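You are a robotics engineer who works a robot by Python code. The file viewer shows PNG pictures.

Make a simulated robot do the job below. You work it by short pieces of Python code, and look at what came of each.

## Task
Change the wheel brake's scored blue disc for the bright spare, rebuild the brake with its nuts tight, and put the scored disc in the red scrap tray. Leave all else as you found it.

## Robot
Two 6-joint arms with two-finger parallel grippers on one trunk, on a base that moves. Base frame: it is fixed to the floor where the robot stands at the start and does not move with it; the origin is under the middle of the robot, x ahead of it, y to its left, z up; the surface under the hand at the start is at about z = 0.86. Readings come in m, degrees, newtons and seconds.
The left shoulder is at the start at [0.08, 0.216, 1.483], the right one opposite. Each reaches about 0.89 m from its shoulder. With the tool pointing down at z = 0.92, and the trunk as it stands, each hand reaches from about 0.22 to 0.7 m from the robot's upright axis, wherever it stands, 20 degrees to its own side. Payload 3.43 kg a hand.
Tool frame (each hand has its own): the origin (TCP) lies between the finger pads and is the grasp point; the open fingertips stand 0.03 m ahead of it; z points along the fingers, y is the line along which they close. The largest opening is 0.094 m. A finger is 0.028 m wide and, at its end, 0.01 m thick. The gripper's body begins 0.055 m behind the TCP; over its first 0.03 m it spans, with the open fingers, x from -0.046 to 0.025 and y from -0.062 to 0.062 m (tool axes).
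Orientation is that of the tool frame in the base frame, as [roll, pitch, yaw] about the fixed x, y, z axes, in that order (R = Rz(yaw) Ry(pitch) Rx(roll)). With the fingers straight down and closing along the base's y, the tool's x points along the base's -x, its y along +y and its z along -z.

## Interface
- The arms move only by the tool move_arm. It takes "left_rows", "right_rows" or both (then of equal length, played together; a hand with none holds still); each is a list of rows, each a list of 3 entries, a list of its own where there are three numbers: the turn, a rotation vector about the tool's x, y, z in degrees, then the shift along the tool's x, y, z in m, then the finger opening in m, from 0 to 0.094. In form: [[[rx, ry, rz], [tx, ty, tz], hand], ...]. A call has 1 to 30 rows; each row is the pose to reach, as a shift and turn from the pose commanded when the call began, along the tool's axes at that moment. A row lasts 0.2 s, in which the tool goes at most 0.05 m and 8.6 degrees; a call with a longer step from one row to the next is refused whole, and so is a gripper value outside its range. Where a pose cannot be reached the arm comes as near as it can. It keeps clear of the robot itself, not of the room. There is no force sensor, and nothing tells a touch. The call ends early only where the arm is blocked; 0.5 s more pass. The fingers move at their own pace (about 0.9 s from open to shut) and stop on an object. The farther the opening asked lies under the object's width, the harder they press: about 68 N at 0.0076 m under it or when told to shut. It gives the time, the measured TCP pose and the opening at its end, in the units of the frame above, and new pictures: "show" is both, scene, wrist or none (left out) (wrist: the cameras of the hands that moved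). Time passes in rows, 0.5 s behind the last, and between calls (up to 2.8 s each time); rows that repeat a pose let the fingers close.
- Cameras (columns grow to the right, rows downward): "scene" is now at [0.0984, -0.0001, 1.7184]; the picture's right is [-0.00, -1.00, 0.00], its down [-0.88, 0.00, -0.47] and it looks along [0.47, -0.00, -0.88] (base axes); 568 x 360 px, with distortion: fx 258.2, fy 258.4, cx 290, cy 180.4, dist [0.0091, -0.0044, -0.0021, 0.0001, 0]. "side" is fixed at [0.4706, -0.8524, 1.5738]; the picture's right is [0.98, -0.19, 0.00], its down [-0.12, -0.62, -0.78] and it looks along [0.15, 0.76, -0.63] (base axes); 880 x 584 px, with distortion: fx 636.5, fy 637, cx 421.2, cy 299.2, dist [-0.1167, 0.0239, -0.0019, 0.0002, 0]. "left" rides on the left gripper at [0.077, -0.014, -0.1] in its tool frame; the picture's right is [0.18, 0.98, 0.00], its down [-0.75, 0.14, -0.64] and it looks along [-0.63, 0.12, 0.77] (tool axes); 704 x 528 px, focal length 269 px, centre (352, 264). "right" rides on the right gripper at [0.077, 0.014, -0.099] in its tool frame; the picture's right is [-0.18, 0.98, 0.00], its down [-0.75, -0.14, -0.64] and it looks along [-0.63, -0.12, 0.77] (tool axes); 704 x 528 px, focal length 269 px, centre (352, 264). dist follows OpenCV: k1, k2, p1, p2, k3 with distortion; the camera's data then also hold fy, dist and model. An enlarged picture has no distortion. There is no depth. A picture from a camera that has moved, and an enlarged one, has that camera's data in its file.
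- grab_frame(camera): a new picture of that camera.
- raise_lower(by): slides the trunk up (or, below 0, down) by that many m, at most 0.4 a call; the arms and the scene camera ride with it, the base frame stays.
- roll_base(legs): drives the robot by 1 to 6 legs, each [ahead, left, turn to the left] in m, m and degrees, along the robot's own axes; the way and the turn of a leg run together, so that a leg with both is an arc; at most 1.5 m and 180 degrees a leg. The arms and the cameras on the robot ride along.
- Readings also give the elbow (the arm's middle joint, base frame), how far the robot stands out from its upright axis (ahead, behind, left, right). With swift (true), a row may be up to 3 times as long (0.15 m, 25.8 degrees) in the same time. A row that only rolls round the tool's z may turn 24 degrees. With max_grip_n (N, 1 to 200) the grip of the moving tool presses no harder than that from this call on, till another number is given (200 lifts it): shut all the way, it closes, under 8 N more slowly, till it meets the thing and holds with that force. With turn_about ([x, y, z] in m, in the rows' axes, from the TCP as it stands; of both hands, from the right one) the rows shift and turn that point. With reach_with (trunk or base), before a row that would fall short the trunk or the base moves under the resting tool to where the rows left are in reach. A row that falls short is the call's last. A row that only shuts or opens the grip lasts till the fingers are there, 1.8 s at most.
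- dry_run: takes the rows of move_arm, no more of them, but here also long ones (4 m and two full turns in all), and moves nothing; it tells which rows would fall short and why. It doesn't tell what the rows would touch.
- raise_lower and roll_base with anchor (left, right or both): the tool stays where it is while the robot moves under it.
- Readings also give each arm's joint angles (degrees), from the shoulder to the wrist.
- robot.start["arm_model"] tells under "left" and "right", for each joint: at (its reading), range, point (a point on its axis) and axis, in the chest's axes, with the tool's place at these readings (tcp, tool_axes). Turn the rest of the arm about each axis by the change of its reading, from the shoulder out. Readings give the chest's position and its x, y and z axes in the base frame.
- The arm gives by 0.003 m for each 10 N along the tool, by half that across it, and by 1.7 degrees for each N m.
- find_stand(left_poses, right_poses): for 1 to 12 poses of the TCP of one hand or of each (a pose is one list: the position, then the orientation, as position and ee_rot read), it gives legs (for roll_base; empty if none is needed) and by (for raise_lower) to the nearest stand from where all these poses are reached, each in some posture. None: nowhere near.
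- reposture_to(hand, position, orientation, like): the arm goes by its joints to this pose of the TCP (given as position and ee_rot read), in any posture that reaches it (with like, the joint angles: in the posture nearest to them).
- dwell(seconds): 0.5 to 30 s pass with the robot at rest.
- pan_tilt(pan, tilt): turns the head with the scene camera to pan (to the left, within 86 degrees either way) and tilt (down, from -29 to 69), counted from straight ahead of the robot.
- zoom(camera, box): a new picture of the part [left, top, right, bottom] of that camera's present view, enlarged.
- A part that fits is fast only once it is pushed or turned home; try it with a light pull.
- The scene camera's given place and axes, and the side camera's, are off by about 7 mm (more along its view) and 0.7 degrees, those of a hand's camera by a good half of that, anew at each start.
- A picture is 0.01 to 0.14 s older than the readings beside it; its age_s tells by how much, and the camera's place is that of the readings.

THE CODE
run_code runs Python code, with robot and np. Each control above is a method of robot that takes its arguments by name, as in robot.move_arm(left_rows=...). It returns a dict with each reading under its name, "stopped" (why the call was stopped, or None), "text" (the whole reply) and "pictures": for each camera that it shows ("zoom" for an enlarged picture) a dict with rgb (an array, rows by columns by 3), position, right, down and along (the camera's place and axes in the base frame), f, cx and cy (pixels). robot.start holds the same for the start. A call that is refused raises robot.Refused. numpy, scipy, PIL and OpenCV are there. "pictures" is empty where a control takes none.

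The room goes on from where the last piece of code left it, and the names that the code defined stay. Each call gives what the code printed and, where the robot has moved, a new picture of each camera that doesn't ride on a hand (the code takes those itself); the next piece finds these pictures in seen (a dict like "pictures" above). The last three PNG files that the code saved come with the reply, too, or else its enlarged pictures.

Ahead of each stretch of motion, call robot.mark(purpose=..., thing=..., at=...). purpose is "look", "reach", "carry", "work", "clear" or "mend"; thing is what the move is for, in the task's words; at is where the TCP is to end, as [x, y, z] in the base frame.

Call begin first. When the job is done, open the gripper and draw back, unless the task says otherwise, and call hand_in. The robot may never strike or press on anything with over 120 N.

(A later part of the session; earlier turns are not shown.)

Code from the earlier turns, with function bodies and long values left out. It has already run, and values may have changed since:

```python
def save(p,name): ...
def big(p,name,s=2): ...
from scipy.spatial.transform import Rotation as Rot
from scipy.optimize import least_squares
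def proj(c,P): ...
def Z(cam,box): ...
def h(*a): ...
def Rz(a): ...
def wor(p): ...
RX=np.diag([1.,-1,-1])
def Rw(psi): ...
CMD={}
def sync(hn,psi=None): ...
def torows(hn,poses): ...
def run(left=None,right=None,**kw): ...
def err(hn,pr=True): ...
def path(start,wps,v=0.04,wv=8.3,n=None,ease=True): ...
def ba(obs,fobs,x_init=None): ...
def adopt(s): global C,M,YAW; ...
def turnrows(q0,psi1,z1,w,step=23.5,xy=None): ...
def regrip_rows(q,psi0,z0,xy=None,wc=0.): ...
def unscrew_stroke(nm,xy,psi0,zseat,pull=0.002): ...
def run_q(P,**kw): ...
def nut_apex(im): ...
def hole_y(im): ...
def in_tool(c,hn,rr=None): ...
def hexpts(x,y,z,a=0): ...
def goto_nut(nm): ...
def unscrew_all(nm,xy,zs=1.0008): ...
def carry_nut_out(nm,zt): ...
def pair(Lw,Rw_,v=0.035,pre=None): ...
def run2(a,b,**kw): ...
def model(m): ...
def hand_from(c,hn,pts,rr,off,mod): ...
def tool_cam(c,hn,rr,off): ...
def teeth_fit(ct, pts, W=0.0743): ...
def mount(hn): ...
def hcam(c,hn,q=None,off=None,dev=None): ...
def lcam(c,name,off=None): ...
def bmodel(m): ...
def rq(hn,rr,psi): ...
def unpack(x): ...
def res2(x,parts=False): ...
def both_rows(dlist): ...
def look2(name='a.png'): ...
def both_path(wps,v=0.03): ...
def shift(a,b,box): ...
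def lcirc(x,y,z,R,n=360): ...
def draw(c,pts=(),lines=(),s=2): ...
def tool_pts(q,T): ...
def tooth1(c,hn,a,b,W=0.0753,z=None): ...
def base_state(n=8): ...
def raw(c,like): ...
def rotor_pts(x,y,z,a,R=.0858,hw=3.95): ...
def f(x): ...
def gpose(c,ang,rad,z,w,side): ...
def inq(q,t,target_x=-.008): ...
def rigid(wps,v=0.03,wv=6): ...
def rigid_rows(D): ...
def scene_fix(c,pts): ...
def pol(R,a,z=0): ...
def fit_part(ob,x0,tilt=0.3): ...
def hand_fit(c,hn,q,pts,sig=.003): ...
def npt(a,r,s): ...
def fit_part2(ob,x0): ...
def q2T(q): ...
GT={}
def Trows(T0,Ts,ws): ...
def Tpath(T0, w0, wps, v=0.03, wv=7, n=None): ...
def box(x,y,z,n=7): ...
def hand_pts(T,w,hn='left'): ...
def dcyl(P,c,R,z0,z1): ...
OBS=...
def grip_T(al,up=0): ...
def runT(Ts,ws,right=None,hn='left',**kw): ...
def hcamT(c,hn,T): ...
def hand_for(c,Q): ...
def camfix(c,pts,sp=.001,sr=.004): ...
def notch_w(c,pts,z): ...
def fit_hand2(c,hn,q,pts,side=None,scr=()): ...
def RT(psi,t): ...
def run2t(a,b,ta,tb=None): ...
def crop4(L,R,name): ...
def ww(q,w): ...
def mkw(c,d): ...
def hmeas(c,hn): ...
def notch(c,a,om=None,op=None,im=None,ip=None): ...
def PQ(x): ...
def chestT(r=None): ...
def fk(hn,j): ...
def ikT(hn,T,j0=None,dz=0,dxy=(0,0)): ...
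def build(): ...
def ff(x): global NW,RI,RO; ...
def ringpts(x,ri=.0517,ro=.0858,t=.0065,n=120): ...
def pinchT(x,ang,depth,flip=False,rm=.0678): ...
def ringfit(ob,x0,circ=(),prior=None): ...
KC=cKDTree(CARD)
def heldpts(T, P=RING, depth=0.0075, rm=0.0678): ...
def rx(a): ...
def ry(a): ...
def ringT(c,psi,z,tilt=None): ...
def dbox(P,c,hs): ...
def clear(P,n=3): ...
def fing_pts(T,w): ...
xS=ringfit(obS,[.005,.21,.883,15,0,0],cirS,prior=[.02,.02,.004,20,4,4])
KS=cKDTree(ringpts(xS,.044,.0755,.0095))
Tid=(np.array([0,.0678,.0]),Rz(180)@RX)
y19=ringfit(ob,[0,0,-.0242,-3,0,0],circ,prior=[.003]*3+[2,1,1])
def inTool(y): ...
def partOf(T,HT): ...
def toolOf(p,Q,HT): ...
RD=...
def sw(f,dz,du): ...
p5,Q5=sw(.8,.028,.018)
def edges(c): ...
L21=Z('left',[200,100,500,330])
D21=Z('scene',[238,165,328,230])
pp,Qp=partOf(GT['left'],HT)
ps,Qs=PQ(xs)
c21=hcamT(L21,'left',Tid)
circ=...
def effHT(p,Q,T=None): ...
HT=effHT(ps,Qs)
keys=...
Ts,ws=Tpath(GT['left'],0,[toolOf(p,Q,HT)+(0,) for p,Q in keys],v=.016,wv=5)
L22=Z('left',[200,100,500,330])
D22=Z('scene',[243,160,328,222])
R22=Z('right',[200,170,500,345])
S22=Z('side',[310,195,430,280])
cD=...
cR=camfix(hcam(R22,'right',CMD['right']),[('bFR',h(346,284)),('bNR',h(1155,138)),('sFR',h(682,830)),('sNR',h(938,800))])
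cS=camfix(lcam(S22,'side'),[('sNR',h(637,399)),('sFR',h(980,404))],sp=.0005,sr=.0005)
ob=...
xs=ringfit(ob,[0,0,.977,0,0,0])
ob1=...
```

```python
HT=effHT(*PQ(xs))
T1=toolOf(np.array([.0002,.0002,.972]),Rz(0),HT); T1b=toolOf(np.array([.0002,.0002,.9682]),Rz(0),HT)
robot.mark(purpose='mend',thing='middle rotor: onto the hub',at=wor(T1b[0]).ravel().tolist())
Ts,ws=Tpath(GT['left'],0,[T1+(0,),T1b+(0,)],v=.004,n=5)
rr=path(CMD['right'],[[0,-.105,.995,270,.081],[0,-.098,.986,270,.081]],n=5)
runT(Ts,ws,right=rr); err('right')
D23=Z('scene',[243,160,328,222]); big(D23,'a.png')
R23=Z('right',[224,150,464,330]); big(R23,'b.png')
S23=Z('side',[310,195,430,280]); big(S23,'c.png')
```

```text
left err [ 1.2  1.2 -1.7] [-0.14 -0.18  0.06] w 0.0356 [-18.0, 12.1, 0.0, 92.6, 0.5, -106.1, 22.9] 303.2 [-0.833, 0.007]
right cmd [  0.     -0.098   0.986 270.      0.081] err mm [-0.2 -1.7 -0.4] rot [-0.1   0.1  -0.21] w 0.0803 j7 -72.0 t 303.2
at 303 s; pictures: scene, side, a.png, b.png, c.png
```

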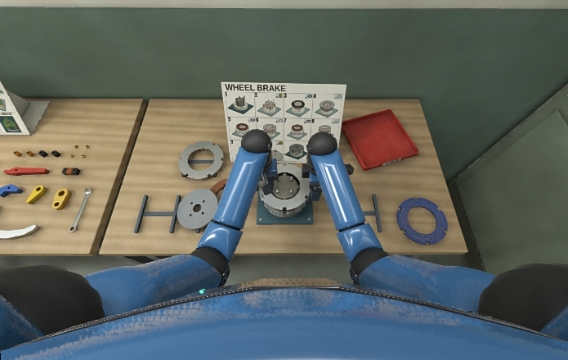

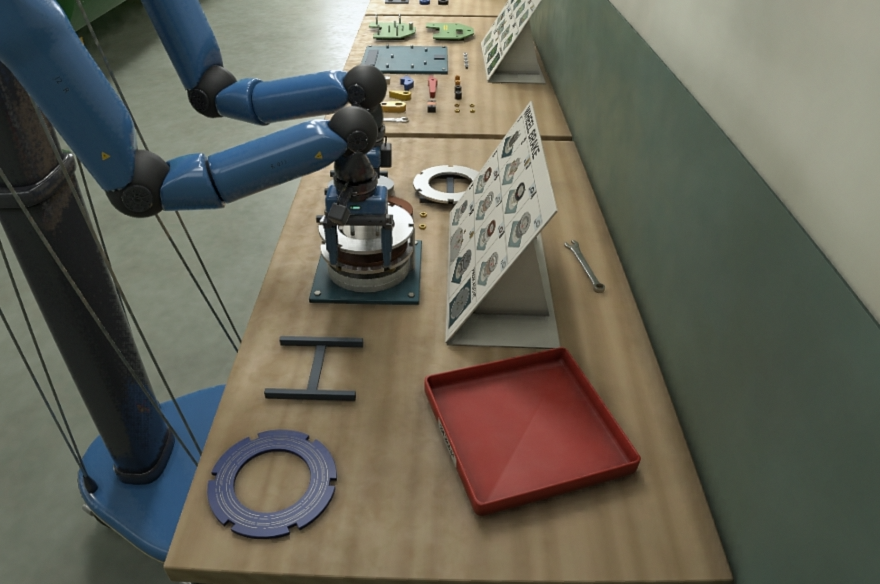

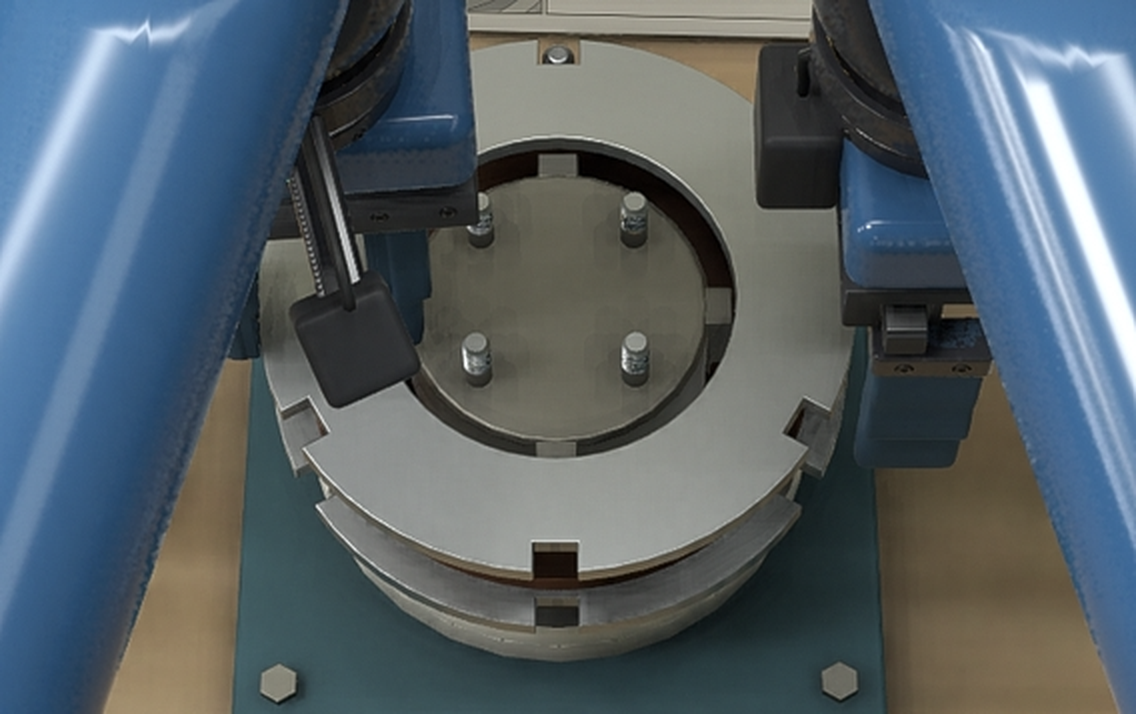

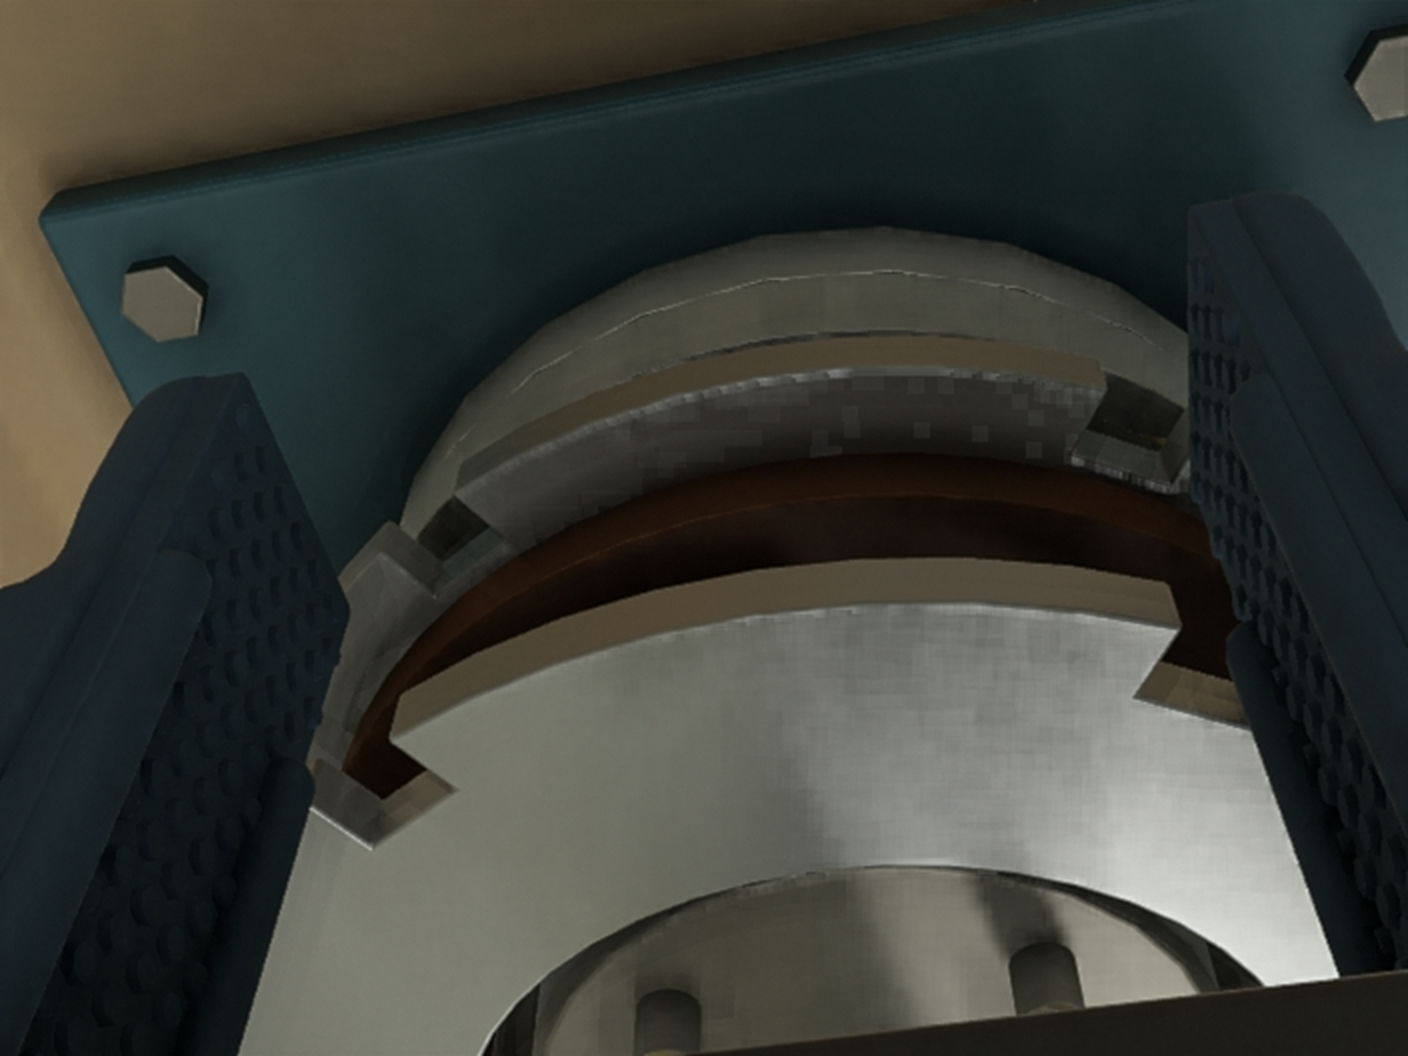

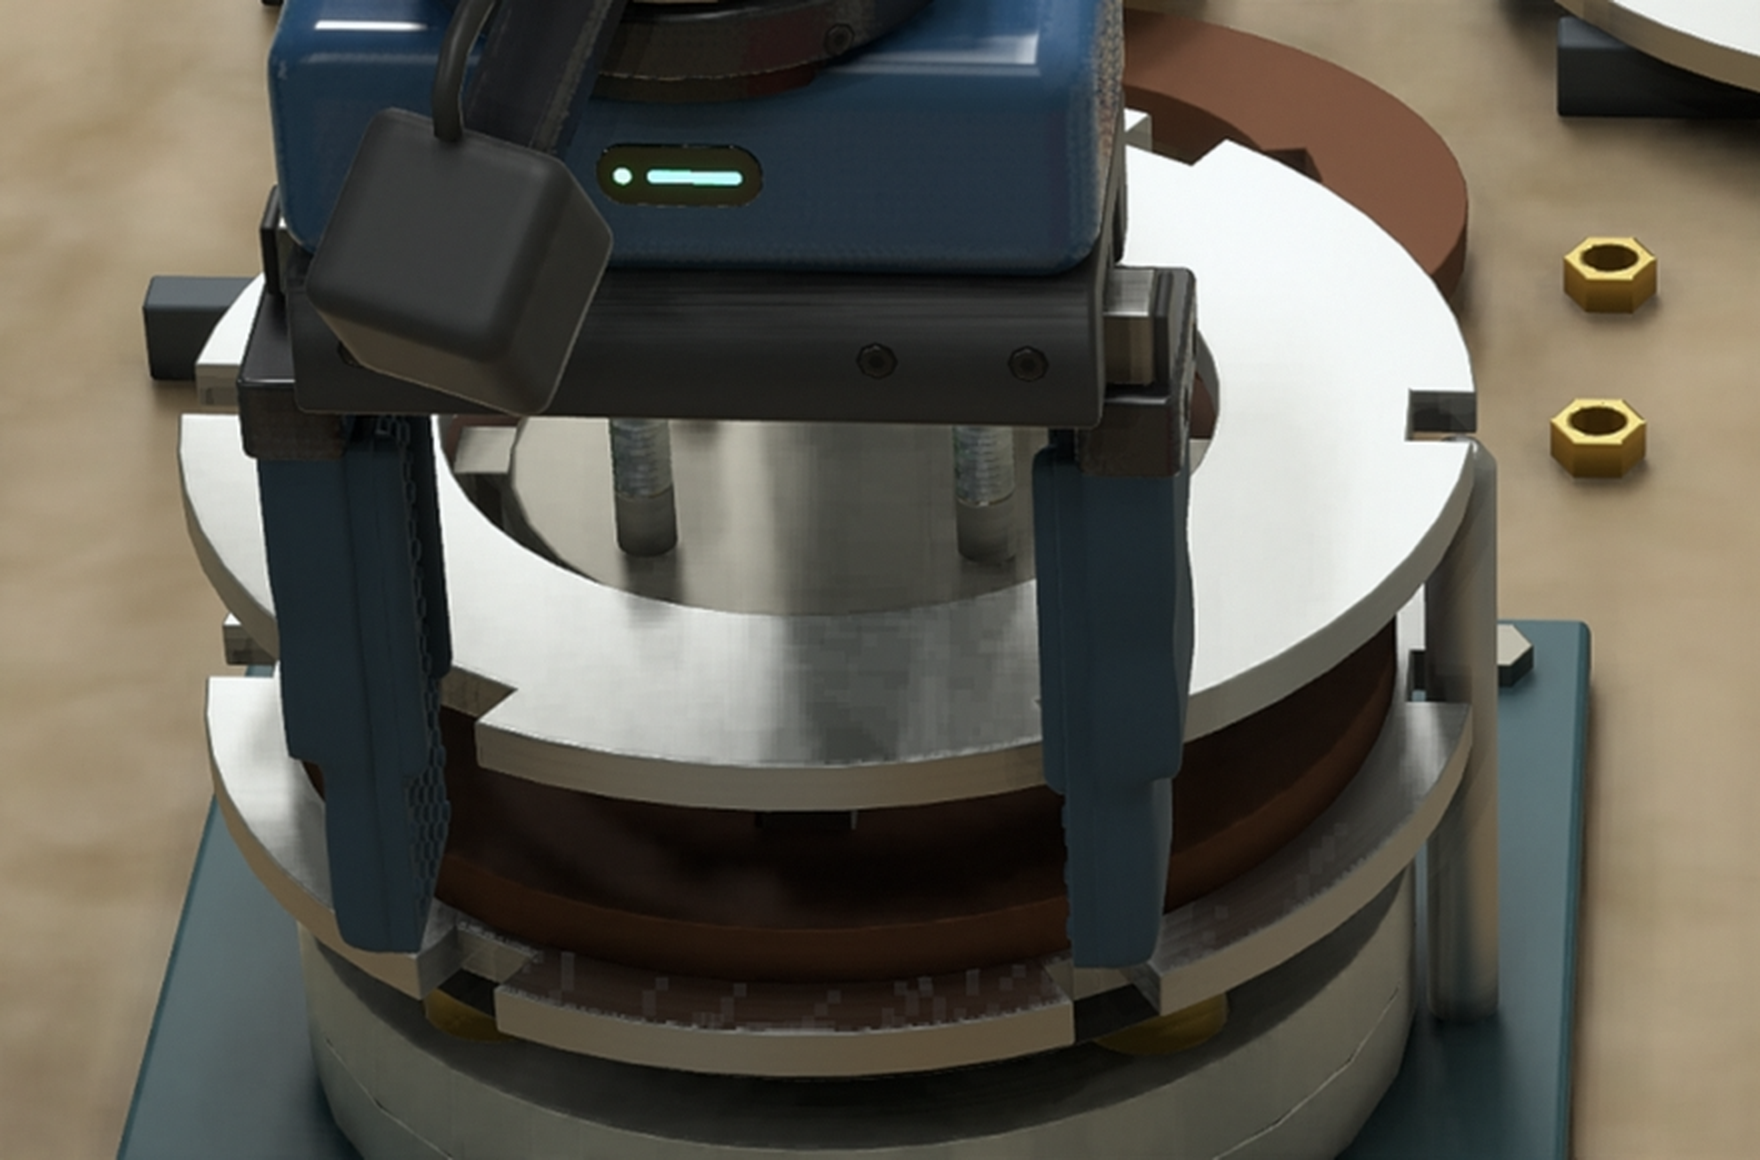

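```python
cD=scene_fix(D23,[('sFR',h(635,202)),('sNL',h(476,342)),('sNR',h(635,342)),('bNL',h(278,682)),('bNR',h(839,680)),('pin',h(557,52))])
cS=camfix(lcam(S23,'side'),[('sNR',h(637,399)),('sFR',h(980,404))],sp=.0005,sr=.0005)
ob=notch(cD,0,(581,40),(536,40))+notch(cD,240,(809,446),(831,410),(783,431),(804,396))+notch(cD,180,(532,571),(580,571),(532,541),(579,541))+notch(cD,120,(281,411),(304,447),(308,396),(329,432))
ob+=notch(cS,240,None,(478,720),None,(518,689))+notch(cS,0,(1475,441),(1474,391),(1405,440),(1407,390))+notch(cS,60,(1226,140),None,(1193,163))+notch(cS,180,(196,364),(180,415))
xs=ringfit(ob,[0,0,.968,0,0,0])
print(tooth1(R23,'right',h(391,740),h(1181,628)))
```

```text
scene shift [-0.1 -0.2 -0.4] [-1.1 -1.2 -0.9  0.1  0.4 -0.3 -0.  -0.2  0.6  0.2  1.1  1.7 -0.1 -0.2 -0.3]
cam shift [ 0. -0. -0.] [-0.  0. -0.] [-0.3 -0.5  0.3  0.5]
mm [  0.4  -0.1 968.1] deg [-0.2  -0.01  0.09] res [-0.4 -0.1  1.3 -0.1 -0.4 -0.4 -0.9  0.  -0.5  0.3 -0.5  0.3  0.2 -0.7 -0.9 -0.7  0.4  0.1 -0.4  0.1  1.3 -0.5  0.  -0.8  1.   0.3  0.8 -0.1 -0.   0.2  0.
  0.1 -3.6  0.  -1.3 -0.1 -0.1 -0.2  1.  -0.3 -1.5 -0.1 -1.7  1.3  2.   0.1  2.8 -0.5]
(array([-21.6,  -0. ,  18.2]), np.float64(0.03))
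at 303 s; pictures: none, as the robot has not moved
```

```python
p0,R0=GT['left']
Ts=[(p0+np.r_[-.0001,.0001,-z],R0) for z in(.001,.0022,.0032,.0035)]
rr=path(CMD['right'],[[0,-.0846,.985,270,.081]],n=4)
runT(Ts,[0]*4,right=rr); err('right')
D24=Z('scene',[243,160,328,222]); big(D24,'a.png')
R24=Z('right',[224,150,464,330]); save(R24,'b.png')
S24=Z('side',[310,195,430,280]); save(S24,'c.png')
print('far notch',shift(S23,S24,[690,180,745,235]),'near notch',shift(S23,S24,[88,170,115,225]),'left',shift(S23,S24,[590,55,640,95]))
```

```text
left err [-0.2  0.1 -2.5] [-0.14 -0.18  0.06] w 0.0356 [-18.2, 11.9, 0.0, 92.2, 0.5, -105.6, 23.1] 305.1 [-0.833, 0.007]
right cmd [  0.      -0.0846   0.985  270.       0.081 ] err mm [-1.7 -1.6 -0.8] rot [-0.1   0.1  -0.21] w 0.0803 j7 -70.3 t 305.1
far notch [-3.03 10.84  0.87] near notch [-1.81 11.08  0.97] left [-2.3  10.69  0.98]
at 305 s; pictures: scene, side, a.png, b.png, c.png
```

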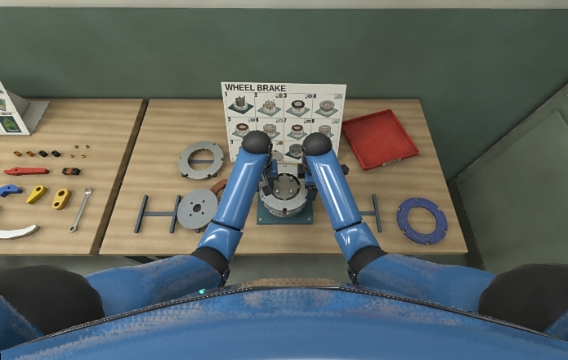

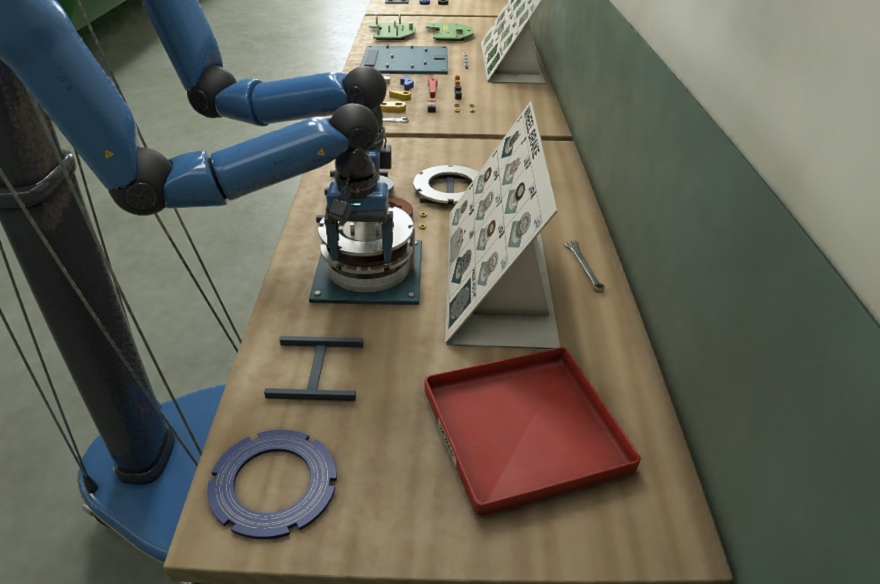

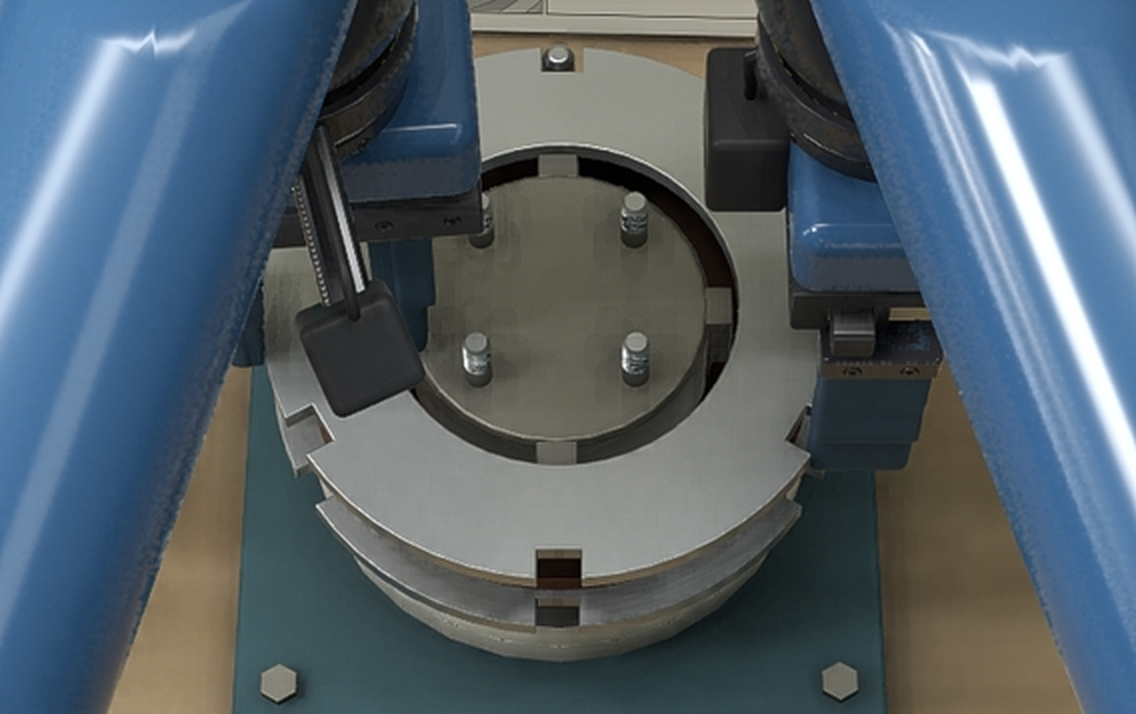

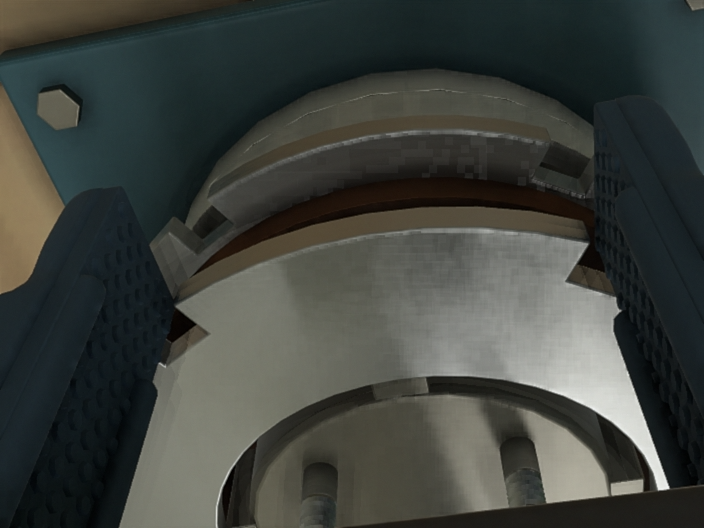

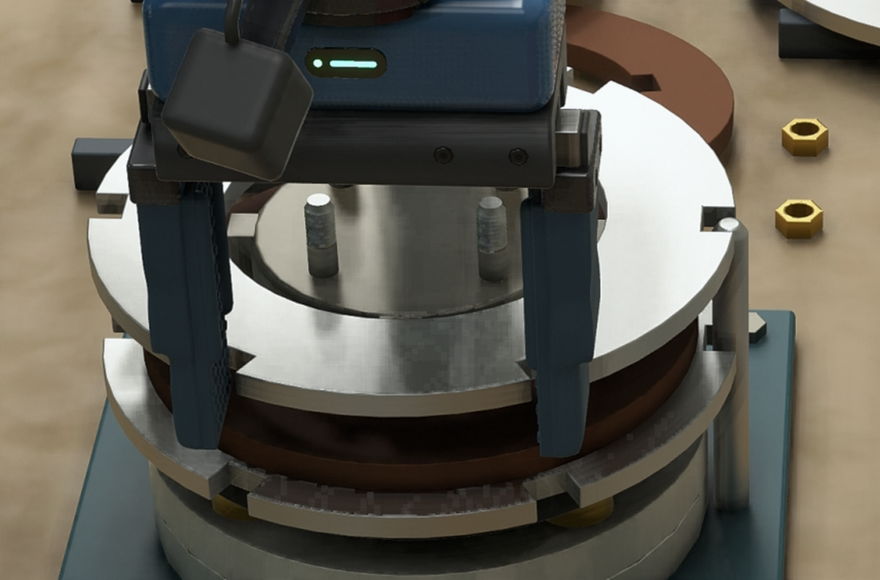

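```python
t=tooth1(R24,'right',[174,307],[589,242]); print(t)
q=inq(CMD['right'],t[0]); print(q)
assert np.abs(q[:2]-CMD['right'][:2]).max()<.002
run(right=[ww(q,.079),ww(q,0)]); err('right')
p0,R0=GT['left']
wps=[(p0+[0,0.001,.013],R0,.047),(np.array([-.001,.085,1.004]),Rz(140)@RX,.07),(np.array([.0005,.099,1.0]),Rz(97)@RX,.081),(np.array([.0005,.098,.9865]),Rz(90)@RX,.081)]
Ts,ws=Tpath(GT['left'],.046,wps,v=.012,wv=8.2)
OBS['R2']=((0,0),.0858,.958,.9647)
for T,w in zip(Ts,ws): print(T[0].round(3),round(w,3),clear(fing_pts(T,w),2))
```

```text
(array([-7.4,  0.3, 20.4]), np.float64(-0.07))
[ -0.0003  -0.0852   0.985  270.       0.081 ]
TEXT: ["right joints allow a turn about the tool's z of: [240.0, -100.0]"]
right cmd [ -0.0003  -0.0852   0.985  270.       0.    ] err mm [-1.8 -1.2 -0.4] rot [-0.1   0.2  -0.21] w 0.0755 j7 -70.4 t 306.5
[-0.004  0.068  0.998] 0.046 [('R2', 2.6), ('hub', 7.3)]
[-0.004  0.071  1.005] 0.05 [('R2', 9.6), ('stud2', 9.6)]
[-0.003  0.074  1.005] 0.055 [('R2', 9.7), ('stud2', 11.8)]
[-0.003  0.077  1.005] 0.059 [('R2', 9.7), ('stud2', 13.9)]
[-0.002  0.079  1.004] 0.063 [('R2', 9.6), ('riby', 14.3)]
[-0.001  0.082  1.004] 0.067 [('R2', 9.5), ('hub', 14.2)]
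[-0.001  0.085  1.004] 0.07 [('R2', 9.3), ('hub', 14.2)]
[-0.001  0.088  1.004] 0.073 [('R2', 9.0), ('hub', 16.8)]
[-0.     0.091  1.003] 0.075 [('R2', 8.7), ('hub', 22.9)]
[0.    0.095 1.003] 0.078 [('R2', 8.1), ('riby', 29.9)]
[0.    0.097 1.002] 0.08 [('R2', 7.3), ('riby', 36.6)]
[0.    0.099 1.001] 0.081 [('R2', 6.0), ('S1', 37.3)]
[0.    0.099 0.992] 0.081 [('R2', 6.0), ('S1', 31.9)]
[0.    0.098 0.986] 0.081 [('R2', 7.2), ('S1', 27.7)]
at 307 s; pictures: scene, side
```

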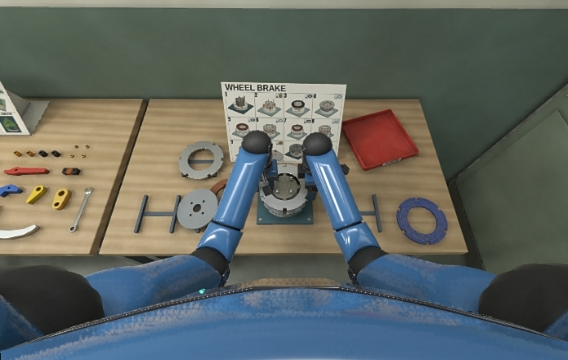

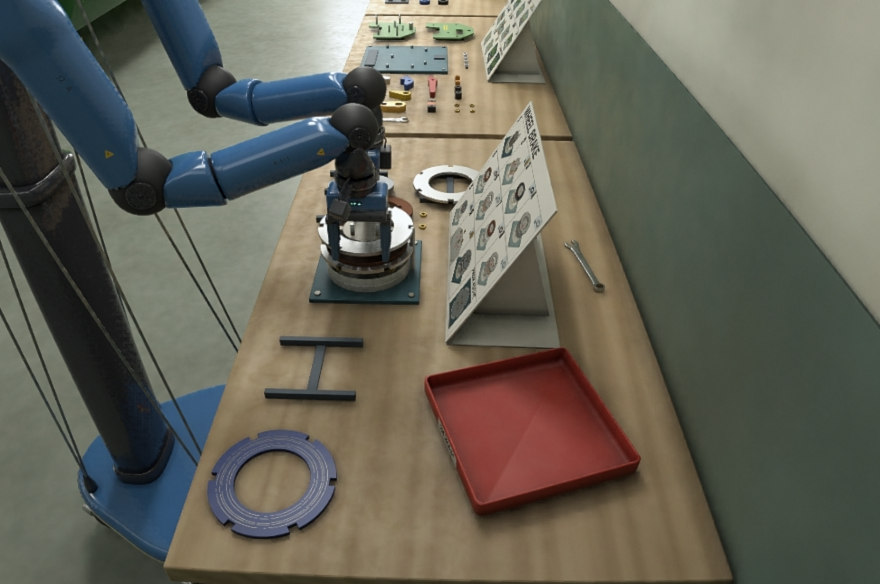

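```python
R25=Z('right',[224,150,464,330])
runT([GT['left']]+Ts[:2],[.046,.046,.048]); err('right')
R26=Z('right',[224,150,464,330]); save(R26,'b.png')
S26=Z('side',[310,195,430,280]); save(S26,'c.png')
D26=Z('scene',[243,160,328,222]); save(D26,'a.png')
print('far notch',shift(S24,S26,[690,190,745,245]),'near notch',shift(S24,S26,[88,180,115,235]),'left',shift(S24,S26,[590,65,640,105]),'right',shift(S24,S26,[330,370,450,420]))
```

```text
left err [-0.5 -0.5 -2. ] [-0.19  0.18  0.14] w 0.0508 [-17.9, 12.2, 0.0, 94.1, 0.5, -107.8, 19.7] 308.2 [-0.833, 0.007]
right cmd [ -0.0003  -0.0852   0.985  270.       0.    ] err mm [-1.   0.9 -0.9] rot [ 0.    0.1  -0.21] w 0.0755 j7 -70.2 t 308.2
far notch [ 2.16 26.95  0.73] near notch [ 7.47 31.33  0.88] left [-27.35   4.75   0.77] right [ 1.35 -0.79  0.96]
at 308 s; pictures: scene, side, b.png, c.png, a.png
```

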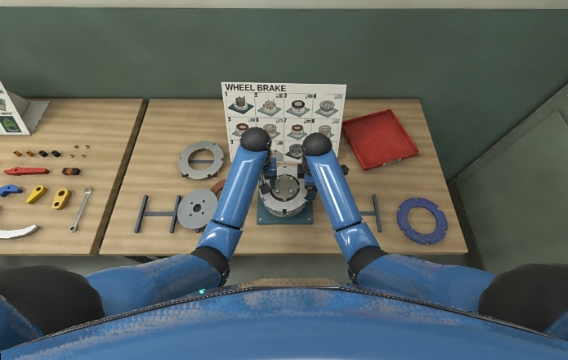

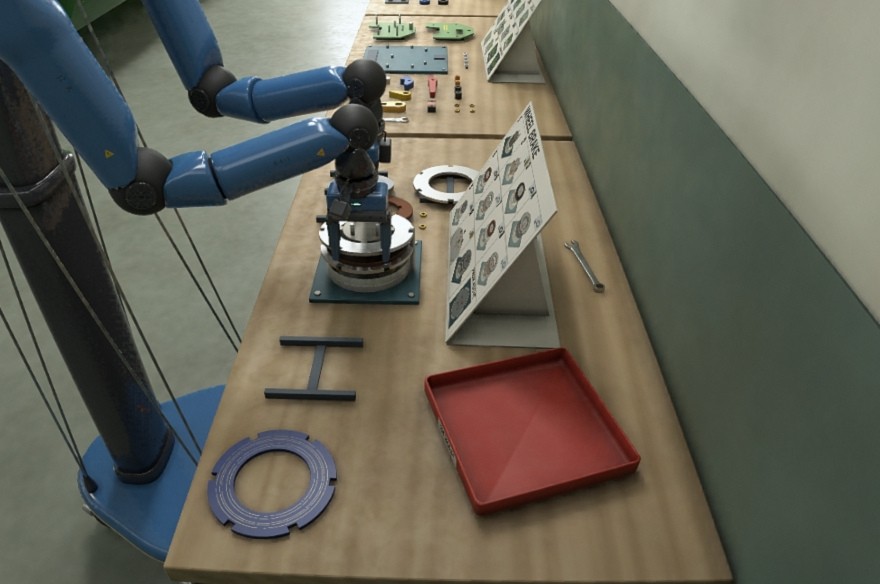

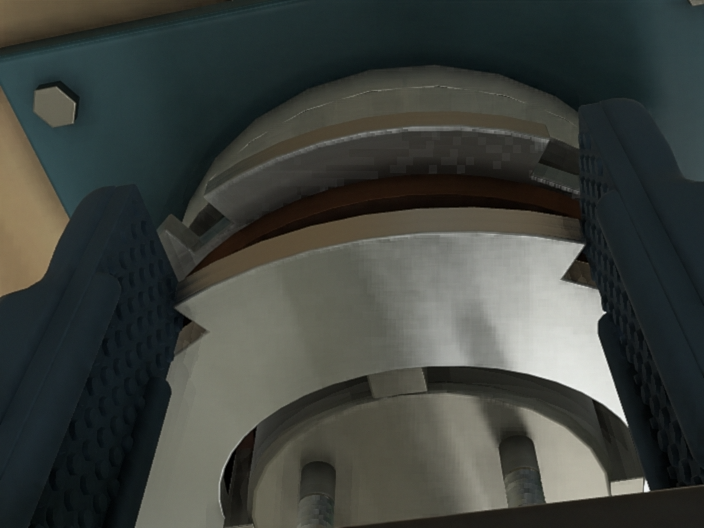

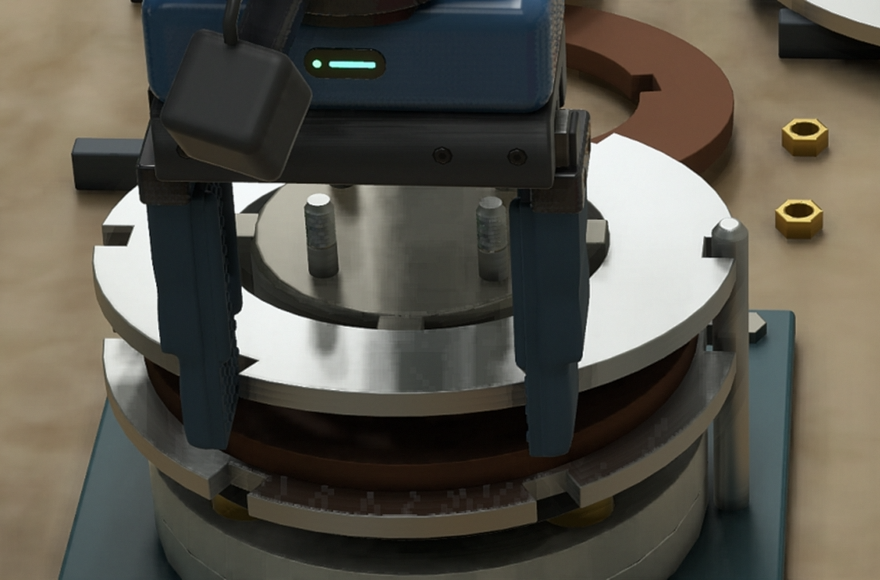

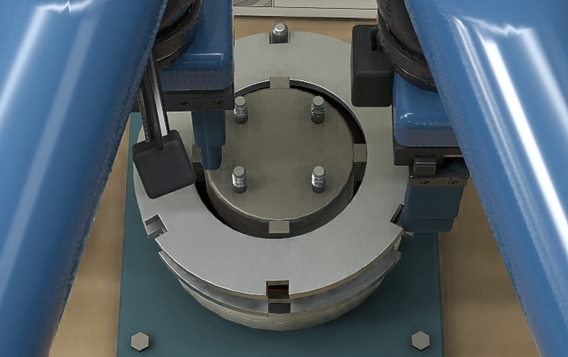

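```python
AS=275; TS=pinchT(xS,AS,.008,flip=True,rm=.0592); nS=PQ(xS)[1][:,2]
OBS['R2']=((0,0),.0858,.935,.9647)
p0,R0=GT['left']
wps=[(np.array([.006,.12,.995]),Rz(183)@RX,.05),(TS[0]+nS*.055,TS[1],.05),(TS[0]+nS*.022,TS[1],.05)]
Ts,ws=Tpath(GT['left'],.05,wps,n=8)
for T in Ts+[TS]: H=hand_pts(T,.05); print(T[0].round(3),ikT('left',T),clear(H,2),round(KS.query(H)[0].min()*1000),round(KC.query(H)[0].min()*1000))
c=CMD['right']; rr=path(c,[[c[0],c[1]-.0006,.9622,270,0]],n=8)
robot.mark(purpose='mend',thing='middle rotor: lay it flat; fallen stator: reach',at=wor(TS[0]).ravel().tolist())
runT(Ts,ws,right=rr); err('right')
R27=Z('right',[224,150,464,330]); save(R27,'b.png')
S27=Z('side',[310,195,430,280]); save(S27,'c.png')
L27=Z('left',[180,80,520,345]); big(L27,'a.png')
```

```text
[-0.002  0.083  1.003] [ -16.4   11.6    0.    94.8    0.1 -107.4   17.9] [('R2', 8.3), ('riby', 13.1)] 84 175
[0.003 0.106 0.999] [ -13.2   10.8    0.    95.1   -0.1 -106.1   15.5] [('R2', 4.1), ('riby', 21.4)] 77 168
[0.009 0.129 0.992] [  -9.7   10.9    0.    93.7    0.5 -104.8   14.5] [('R2', 6.9), ('S1', 32.2)] 72 158
[0.015 0.144 0.986] [  -6.4   11.8    0.    91.4    2.9 -104.    16.9] [('R2', 20.6), ('spare', 37.8)] 67 148
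[0.02  0.156 0.979] [  -3.6   12.7    0.    88.9    5.4 -103.3   19.7] [('R2', 29.4), ('spare', 40.8)] 62 139
[0.025 0.165 0.967] [  -1.2   13.5    0.    85.4    7.9 -101.4   22.6] [('R2', 37.8), ('spare', 42.8)] 51 127
[0.024 0.164 0.943] [ -1.3  13.5   0.   81.1   7.9 -97.1  22.4] [('R2', 36.5), ('spare', 37.8)] 27 116
[0.023 0.161 0.931] [ -1.7  13.4   0.   79.    7.9 -94.9  22.4] [('spare', 33.1), ('R2', 34.2)] 16 112
[0.022 0.158 0.909] [ -2.   13.7   0.   74.7   7.9 -90.9  22.3] [('table', 13.4), ('R2', 18.1)] 7 104
left err [ 0.6  0.8 -0.9] [-0.17 -0.15 -0.01] w 0.0508 [-1.7, 13.4, 0.0, 78.8, 8.0, -94.5, 22.4] 310.3 [-0.833, 0.007]
right cmd [ -0.0003  -0.0858   0.9622 270.       0.    ] err mm [0. 0. 0.] rot [ 0.3   0.1  -0.21] w 0.0755 j7 -70.7 t 310.3
at 310 s; pictures: scene, side, b.png, c.png, a.png
```

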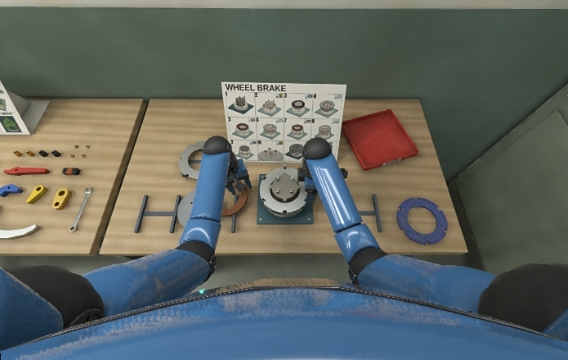

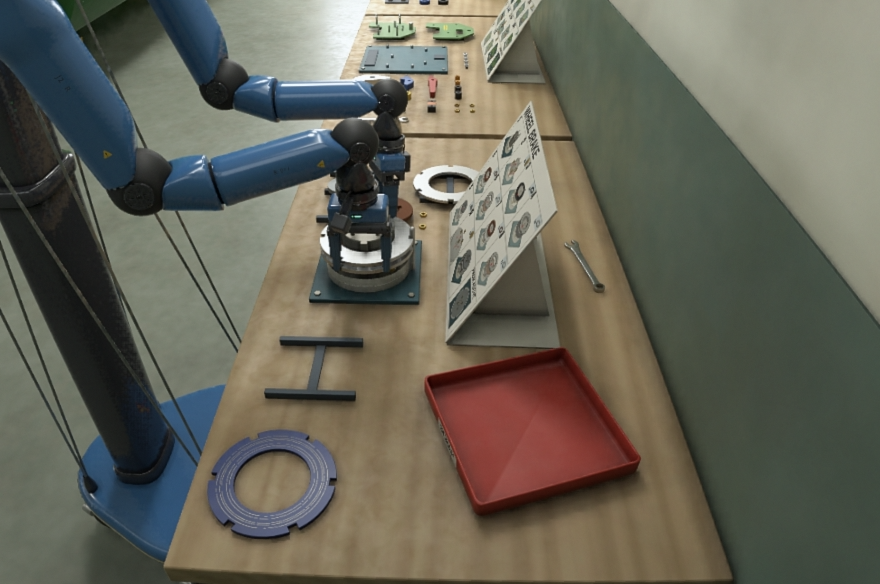

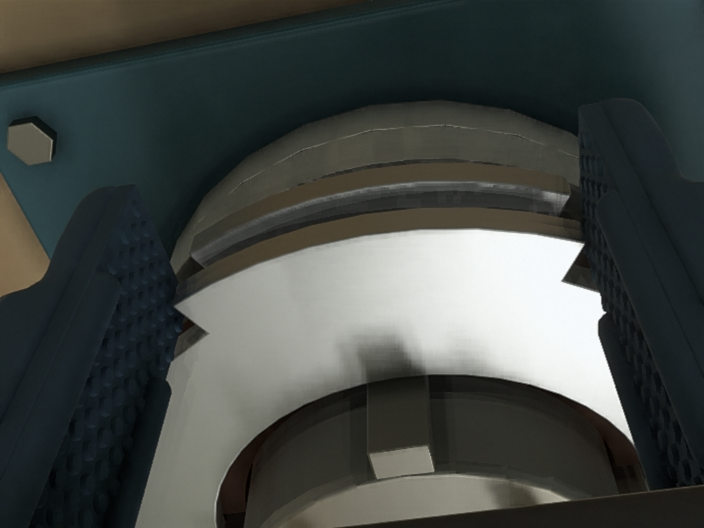

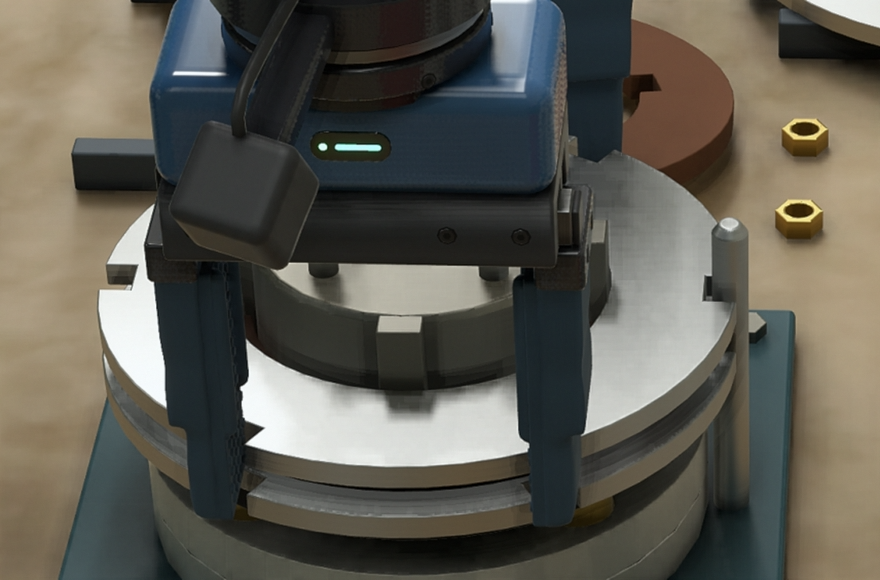

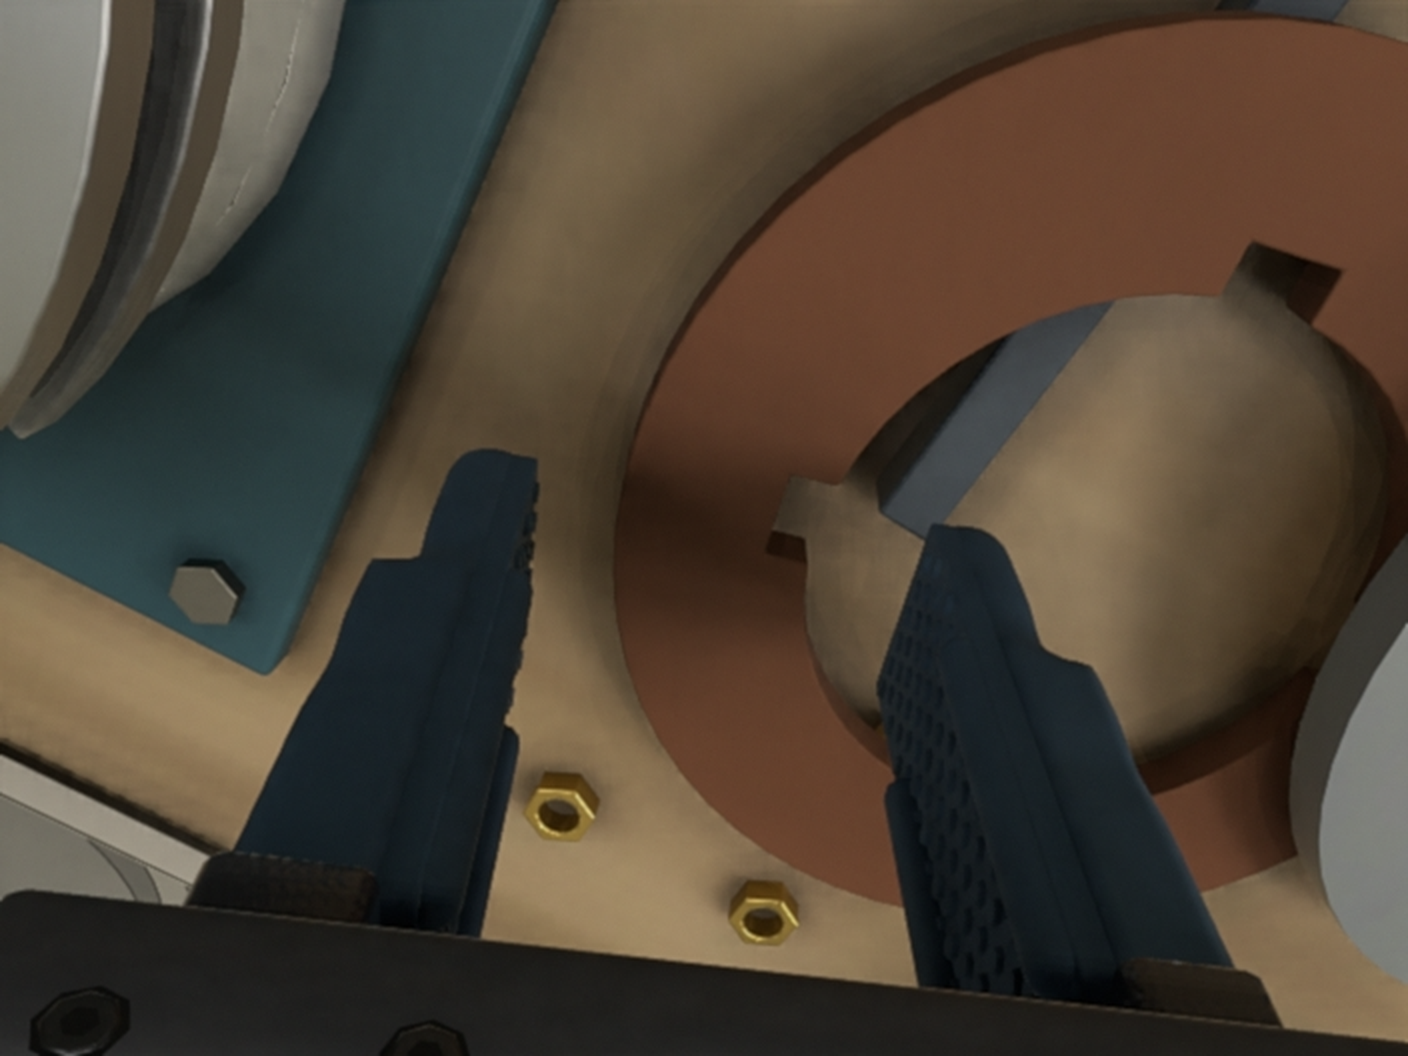

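```python
cT=hcamT(L27,'left',GT['left'])
SN,SB,SI=.0066,.0522,.0442
def snotch(c,a,bm=None,bp=None,mm=None,mp=None):
    o=[]
    for uv,r,s in((bm,SB,-1),(bp,SB,1),(mm,np.sqrt(SI**2-SN**2),-1),(mp,np.sqrt(SI**2-SN**2),1)):
        if uv is not None: o.append((c,Rz(a)@np.array([r,s*SN,0]),h(*uv)))
    return o
ob=snotch(cT,270,(791,476),(764,552),(838,485),(806,563))+snotch(cT,180,(1343,269),(1254,241),(1311,325),(1223,296))
circ=[(cT,h(*u),.0755,0) for u in[(615,570),(700,305),(830,172),(1000,68),(1200,22),(1400,40),(622,650),(700,795),(860,895),(1250,878)]]+[(cT,h(*u),SI,0) for u in[(900,405),(1010,336),(1170,294),(805,610),(840,715),(1380,390)]]
xSb=ringfit(ob,xS,circ,prior=[.003,.003,.002,2,2,2])
TS=pinchT(xSb,AS,.008,flip=True,rm=.0592); print(TS[0],GT['left'][1].T@(TS[0]-GT['left'][0]),np.degrees(Rot.from_matrix(GT['left'][1].T@TS[1]).as_rotvec()))
p,Q=PQ(xSb); U=p+np.array([pol(r,a,-.0095) for r in(.045,.06,.0755) for a in range(0,360,5)])@Q.T; print('lowest',U[:,2].min(),U[U[:,2].argmin()]); m=(abs(U[:,1]-.177)<.007)&(U[:,0]<.01); print('over bar',U[m].round(4))
```

```text
mm [  1.4 211.3 881.2] deg [14.83 -6.36  2.89] res [ 0.  -1.8  0.  -0.9  4.3  1.2  5.6  0.4  1.   0.2 -0.7 -0.8 -3.2  4.8 -4.   5.3 -1.4 -0.1 -2.3 -0.9 -2.8 -2.   0.   0.  -0.2  0.3  4.8  2.5  4.9  3.8  2.7
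  3.9  0.3  0.4  0.1 -0.1  0.7  0.1]
[0.0227 0.1583 0.9082] [-0.0007  0.0002  0.023 ] [-1.399  -0.3962  0.2372]
lowest 0.8625658354718708 [0.0328 0.2781 0.8626]
over bar [[-0.0335  0.1817  0.8767]
 [-0.0309  0.1788  0.8769]
 [-0.028   0.1762  0.877 ]
 [-0.0249  0.1738  0.8771]
 [-0.0215  0.1717  0.8772]
 [-0.051   0.1807  0.8777]
 [-0.0482  0.1763  0.878 ]
 [-0.045   0.1722  0.8783]
 [-0.0674  0.1789  0.8787]
 [-0.0644  0.1731  0.8792]]
at 310 s; pictures: none, as the robot has not moved
```

```python
def circres(c,uv,p,Q,R,dz=0):
    C=proj(c,p+lcirc(0,0,dz,R,720)@Q.T); i=np.linalg.norm(C-uv,axis=1).argmin(); t=C[(i+1)%720]-C[i-1]; t/=np.linalg.norm(t); d=uv-C[i]; return t[0]*d[1]-t[1]*d[0]
def ff(x):
    global SN,SB,SI
    SN,SB,SI=x[6:9]; p,Q=PQ(x)
    ob=snotch(cT,270,(791,476),(764,552),(838,485),(806,563))+snotch(cT,180,(1343,269),(1254,241),(1311,325),(1223,296))
    return np.r_[np.concatenate([proj(c,p+Q@q)[0]-uv for c,q,uv in ob]),[circres(c,uv,p,Q,R if R>.06 else SI) for c,uv,R,dz in circ]]
s=least_squares(ff,np.r_[xSb,.0066,.0522,.0442],x_scale=[.001]*3+[.1]*3+[.001]*3,loss='soft_l1'); print(s.x.round(4),s.fun.round(1)); xSb=s.x[:6]; SN,SB,SI=s.x[6:]
rmS=(np.sqrt(SI**2-.014**2)+.0755)/2
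TS=pinchT(xSb,AS,.0078,flip=True,rm=rmS); print(rmS,TS[0],GT['left'][1].T@(TS[0]-GT['left'][0]),np.degrees(Rot.from_matrix(GT['left'][1].T@TS[1]).as_rotvec()))
p,Q=PQ(xSb); U=p+np.array([pol(r,a,-.0095) for r in(.045,.06,.0755) for a in range(0,360,5)])@Q.T; print('lowest',U[U[:,2].argmin()]); m=(abs(U[:,1]-.177)<.007)&(U[:,0]<.01); print('over bar',U[m][:,2].min())
```

```text
[ 0.0016  0.2117  0.8808 14.8796 -6.414   2.8064  0.0065  0.0524  0.0457] [-0.1 -0.6  0.2 -0.5 -0.2  1.1  1.5 -0.3  0.5  0.5 -0.3 -0.2 -0.5  0.1 -0.7  0.8 -0.6  1.2 -0.7  0.8 -0.9 -0.   0.6  0.1 -0.3  0.3  0.8 -1.7  0.2 -0.4 -1.4
 -1.8]
0.059488858931531524 [0.0231 0.1585 0.9081] [-0.0011  0.0002  0.023 ] [-1.3167 -0.4509  0.1952]
lowest [0.033  0.2784 0.8622]
over bar 0.8762864121370889
at 310 s; pictures: none, as the robot has not moved
```

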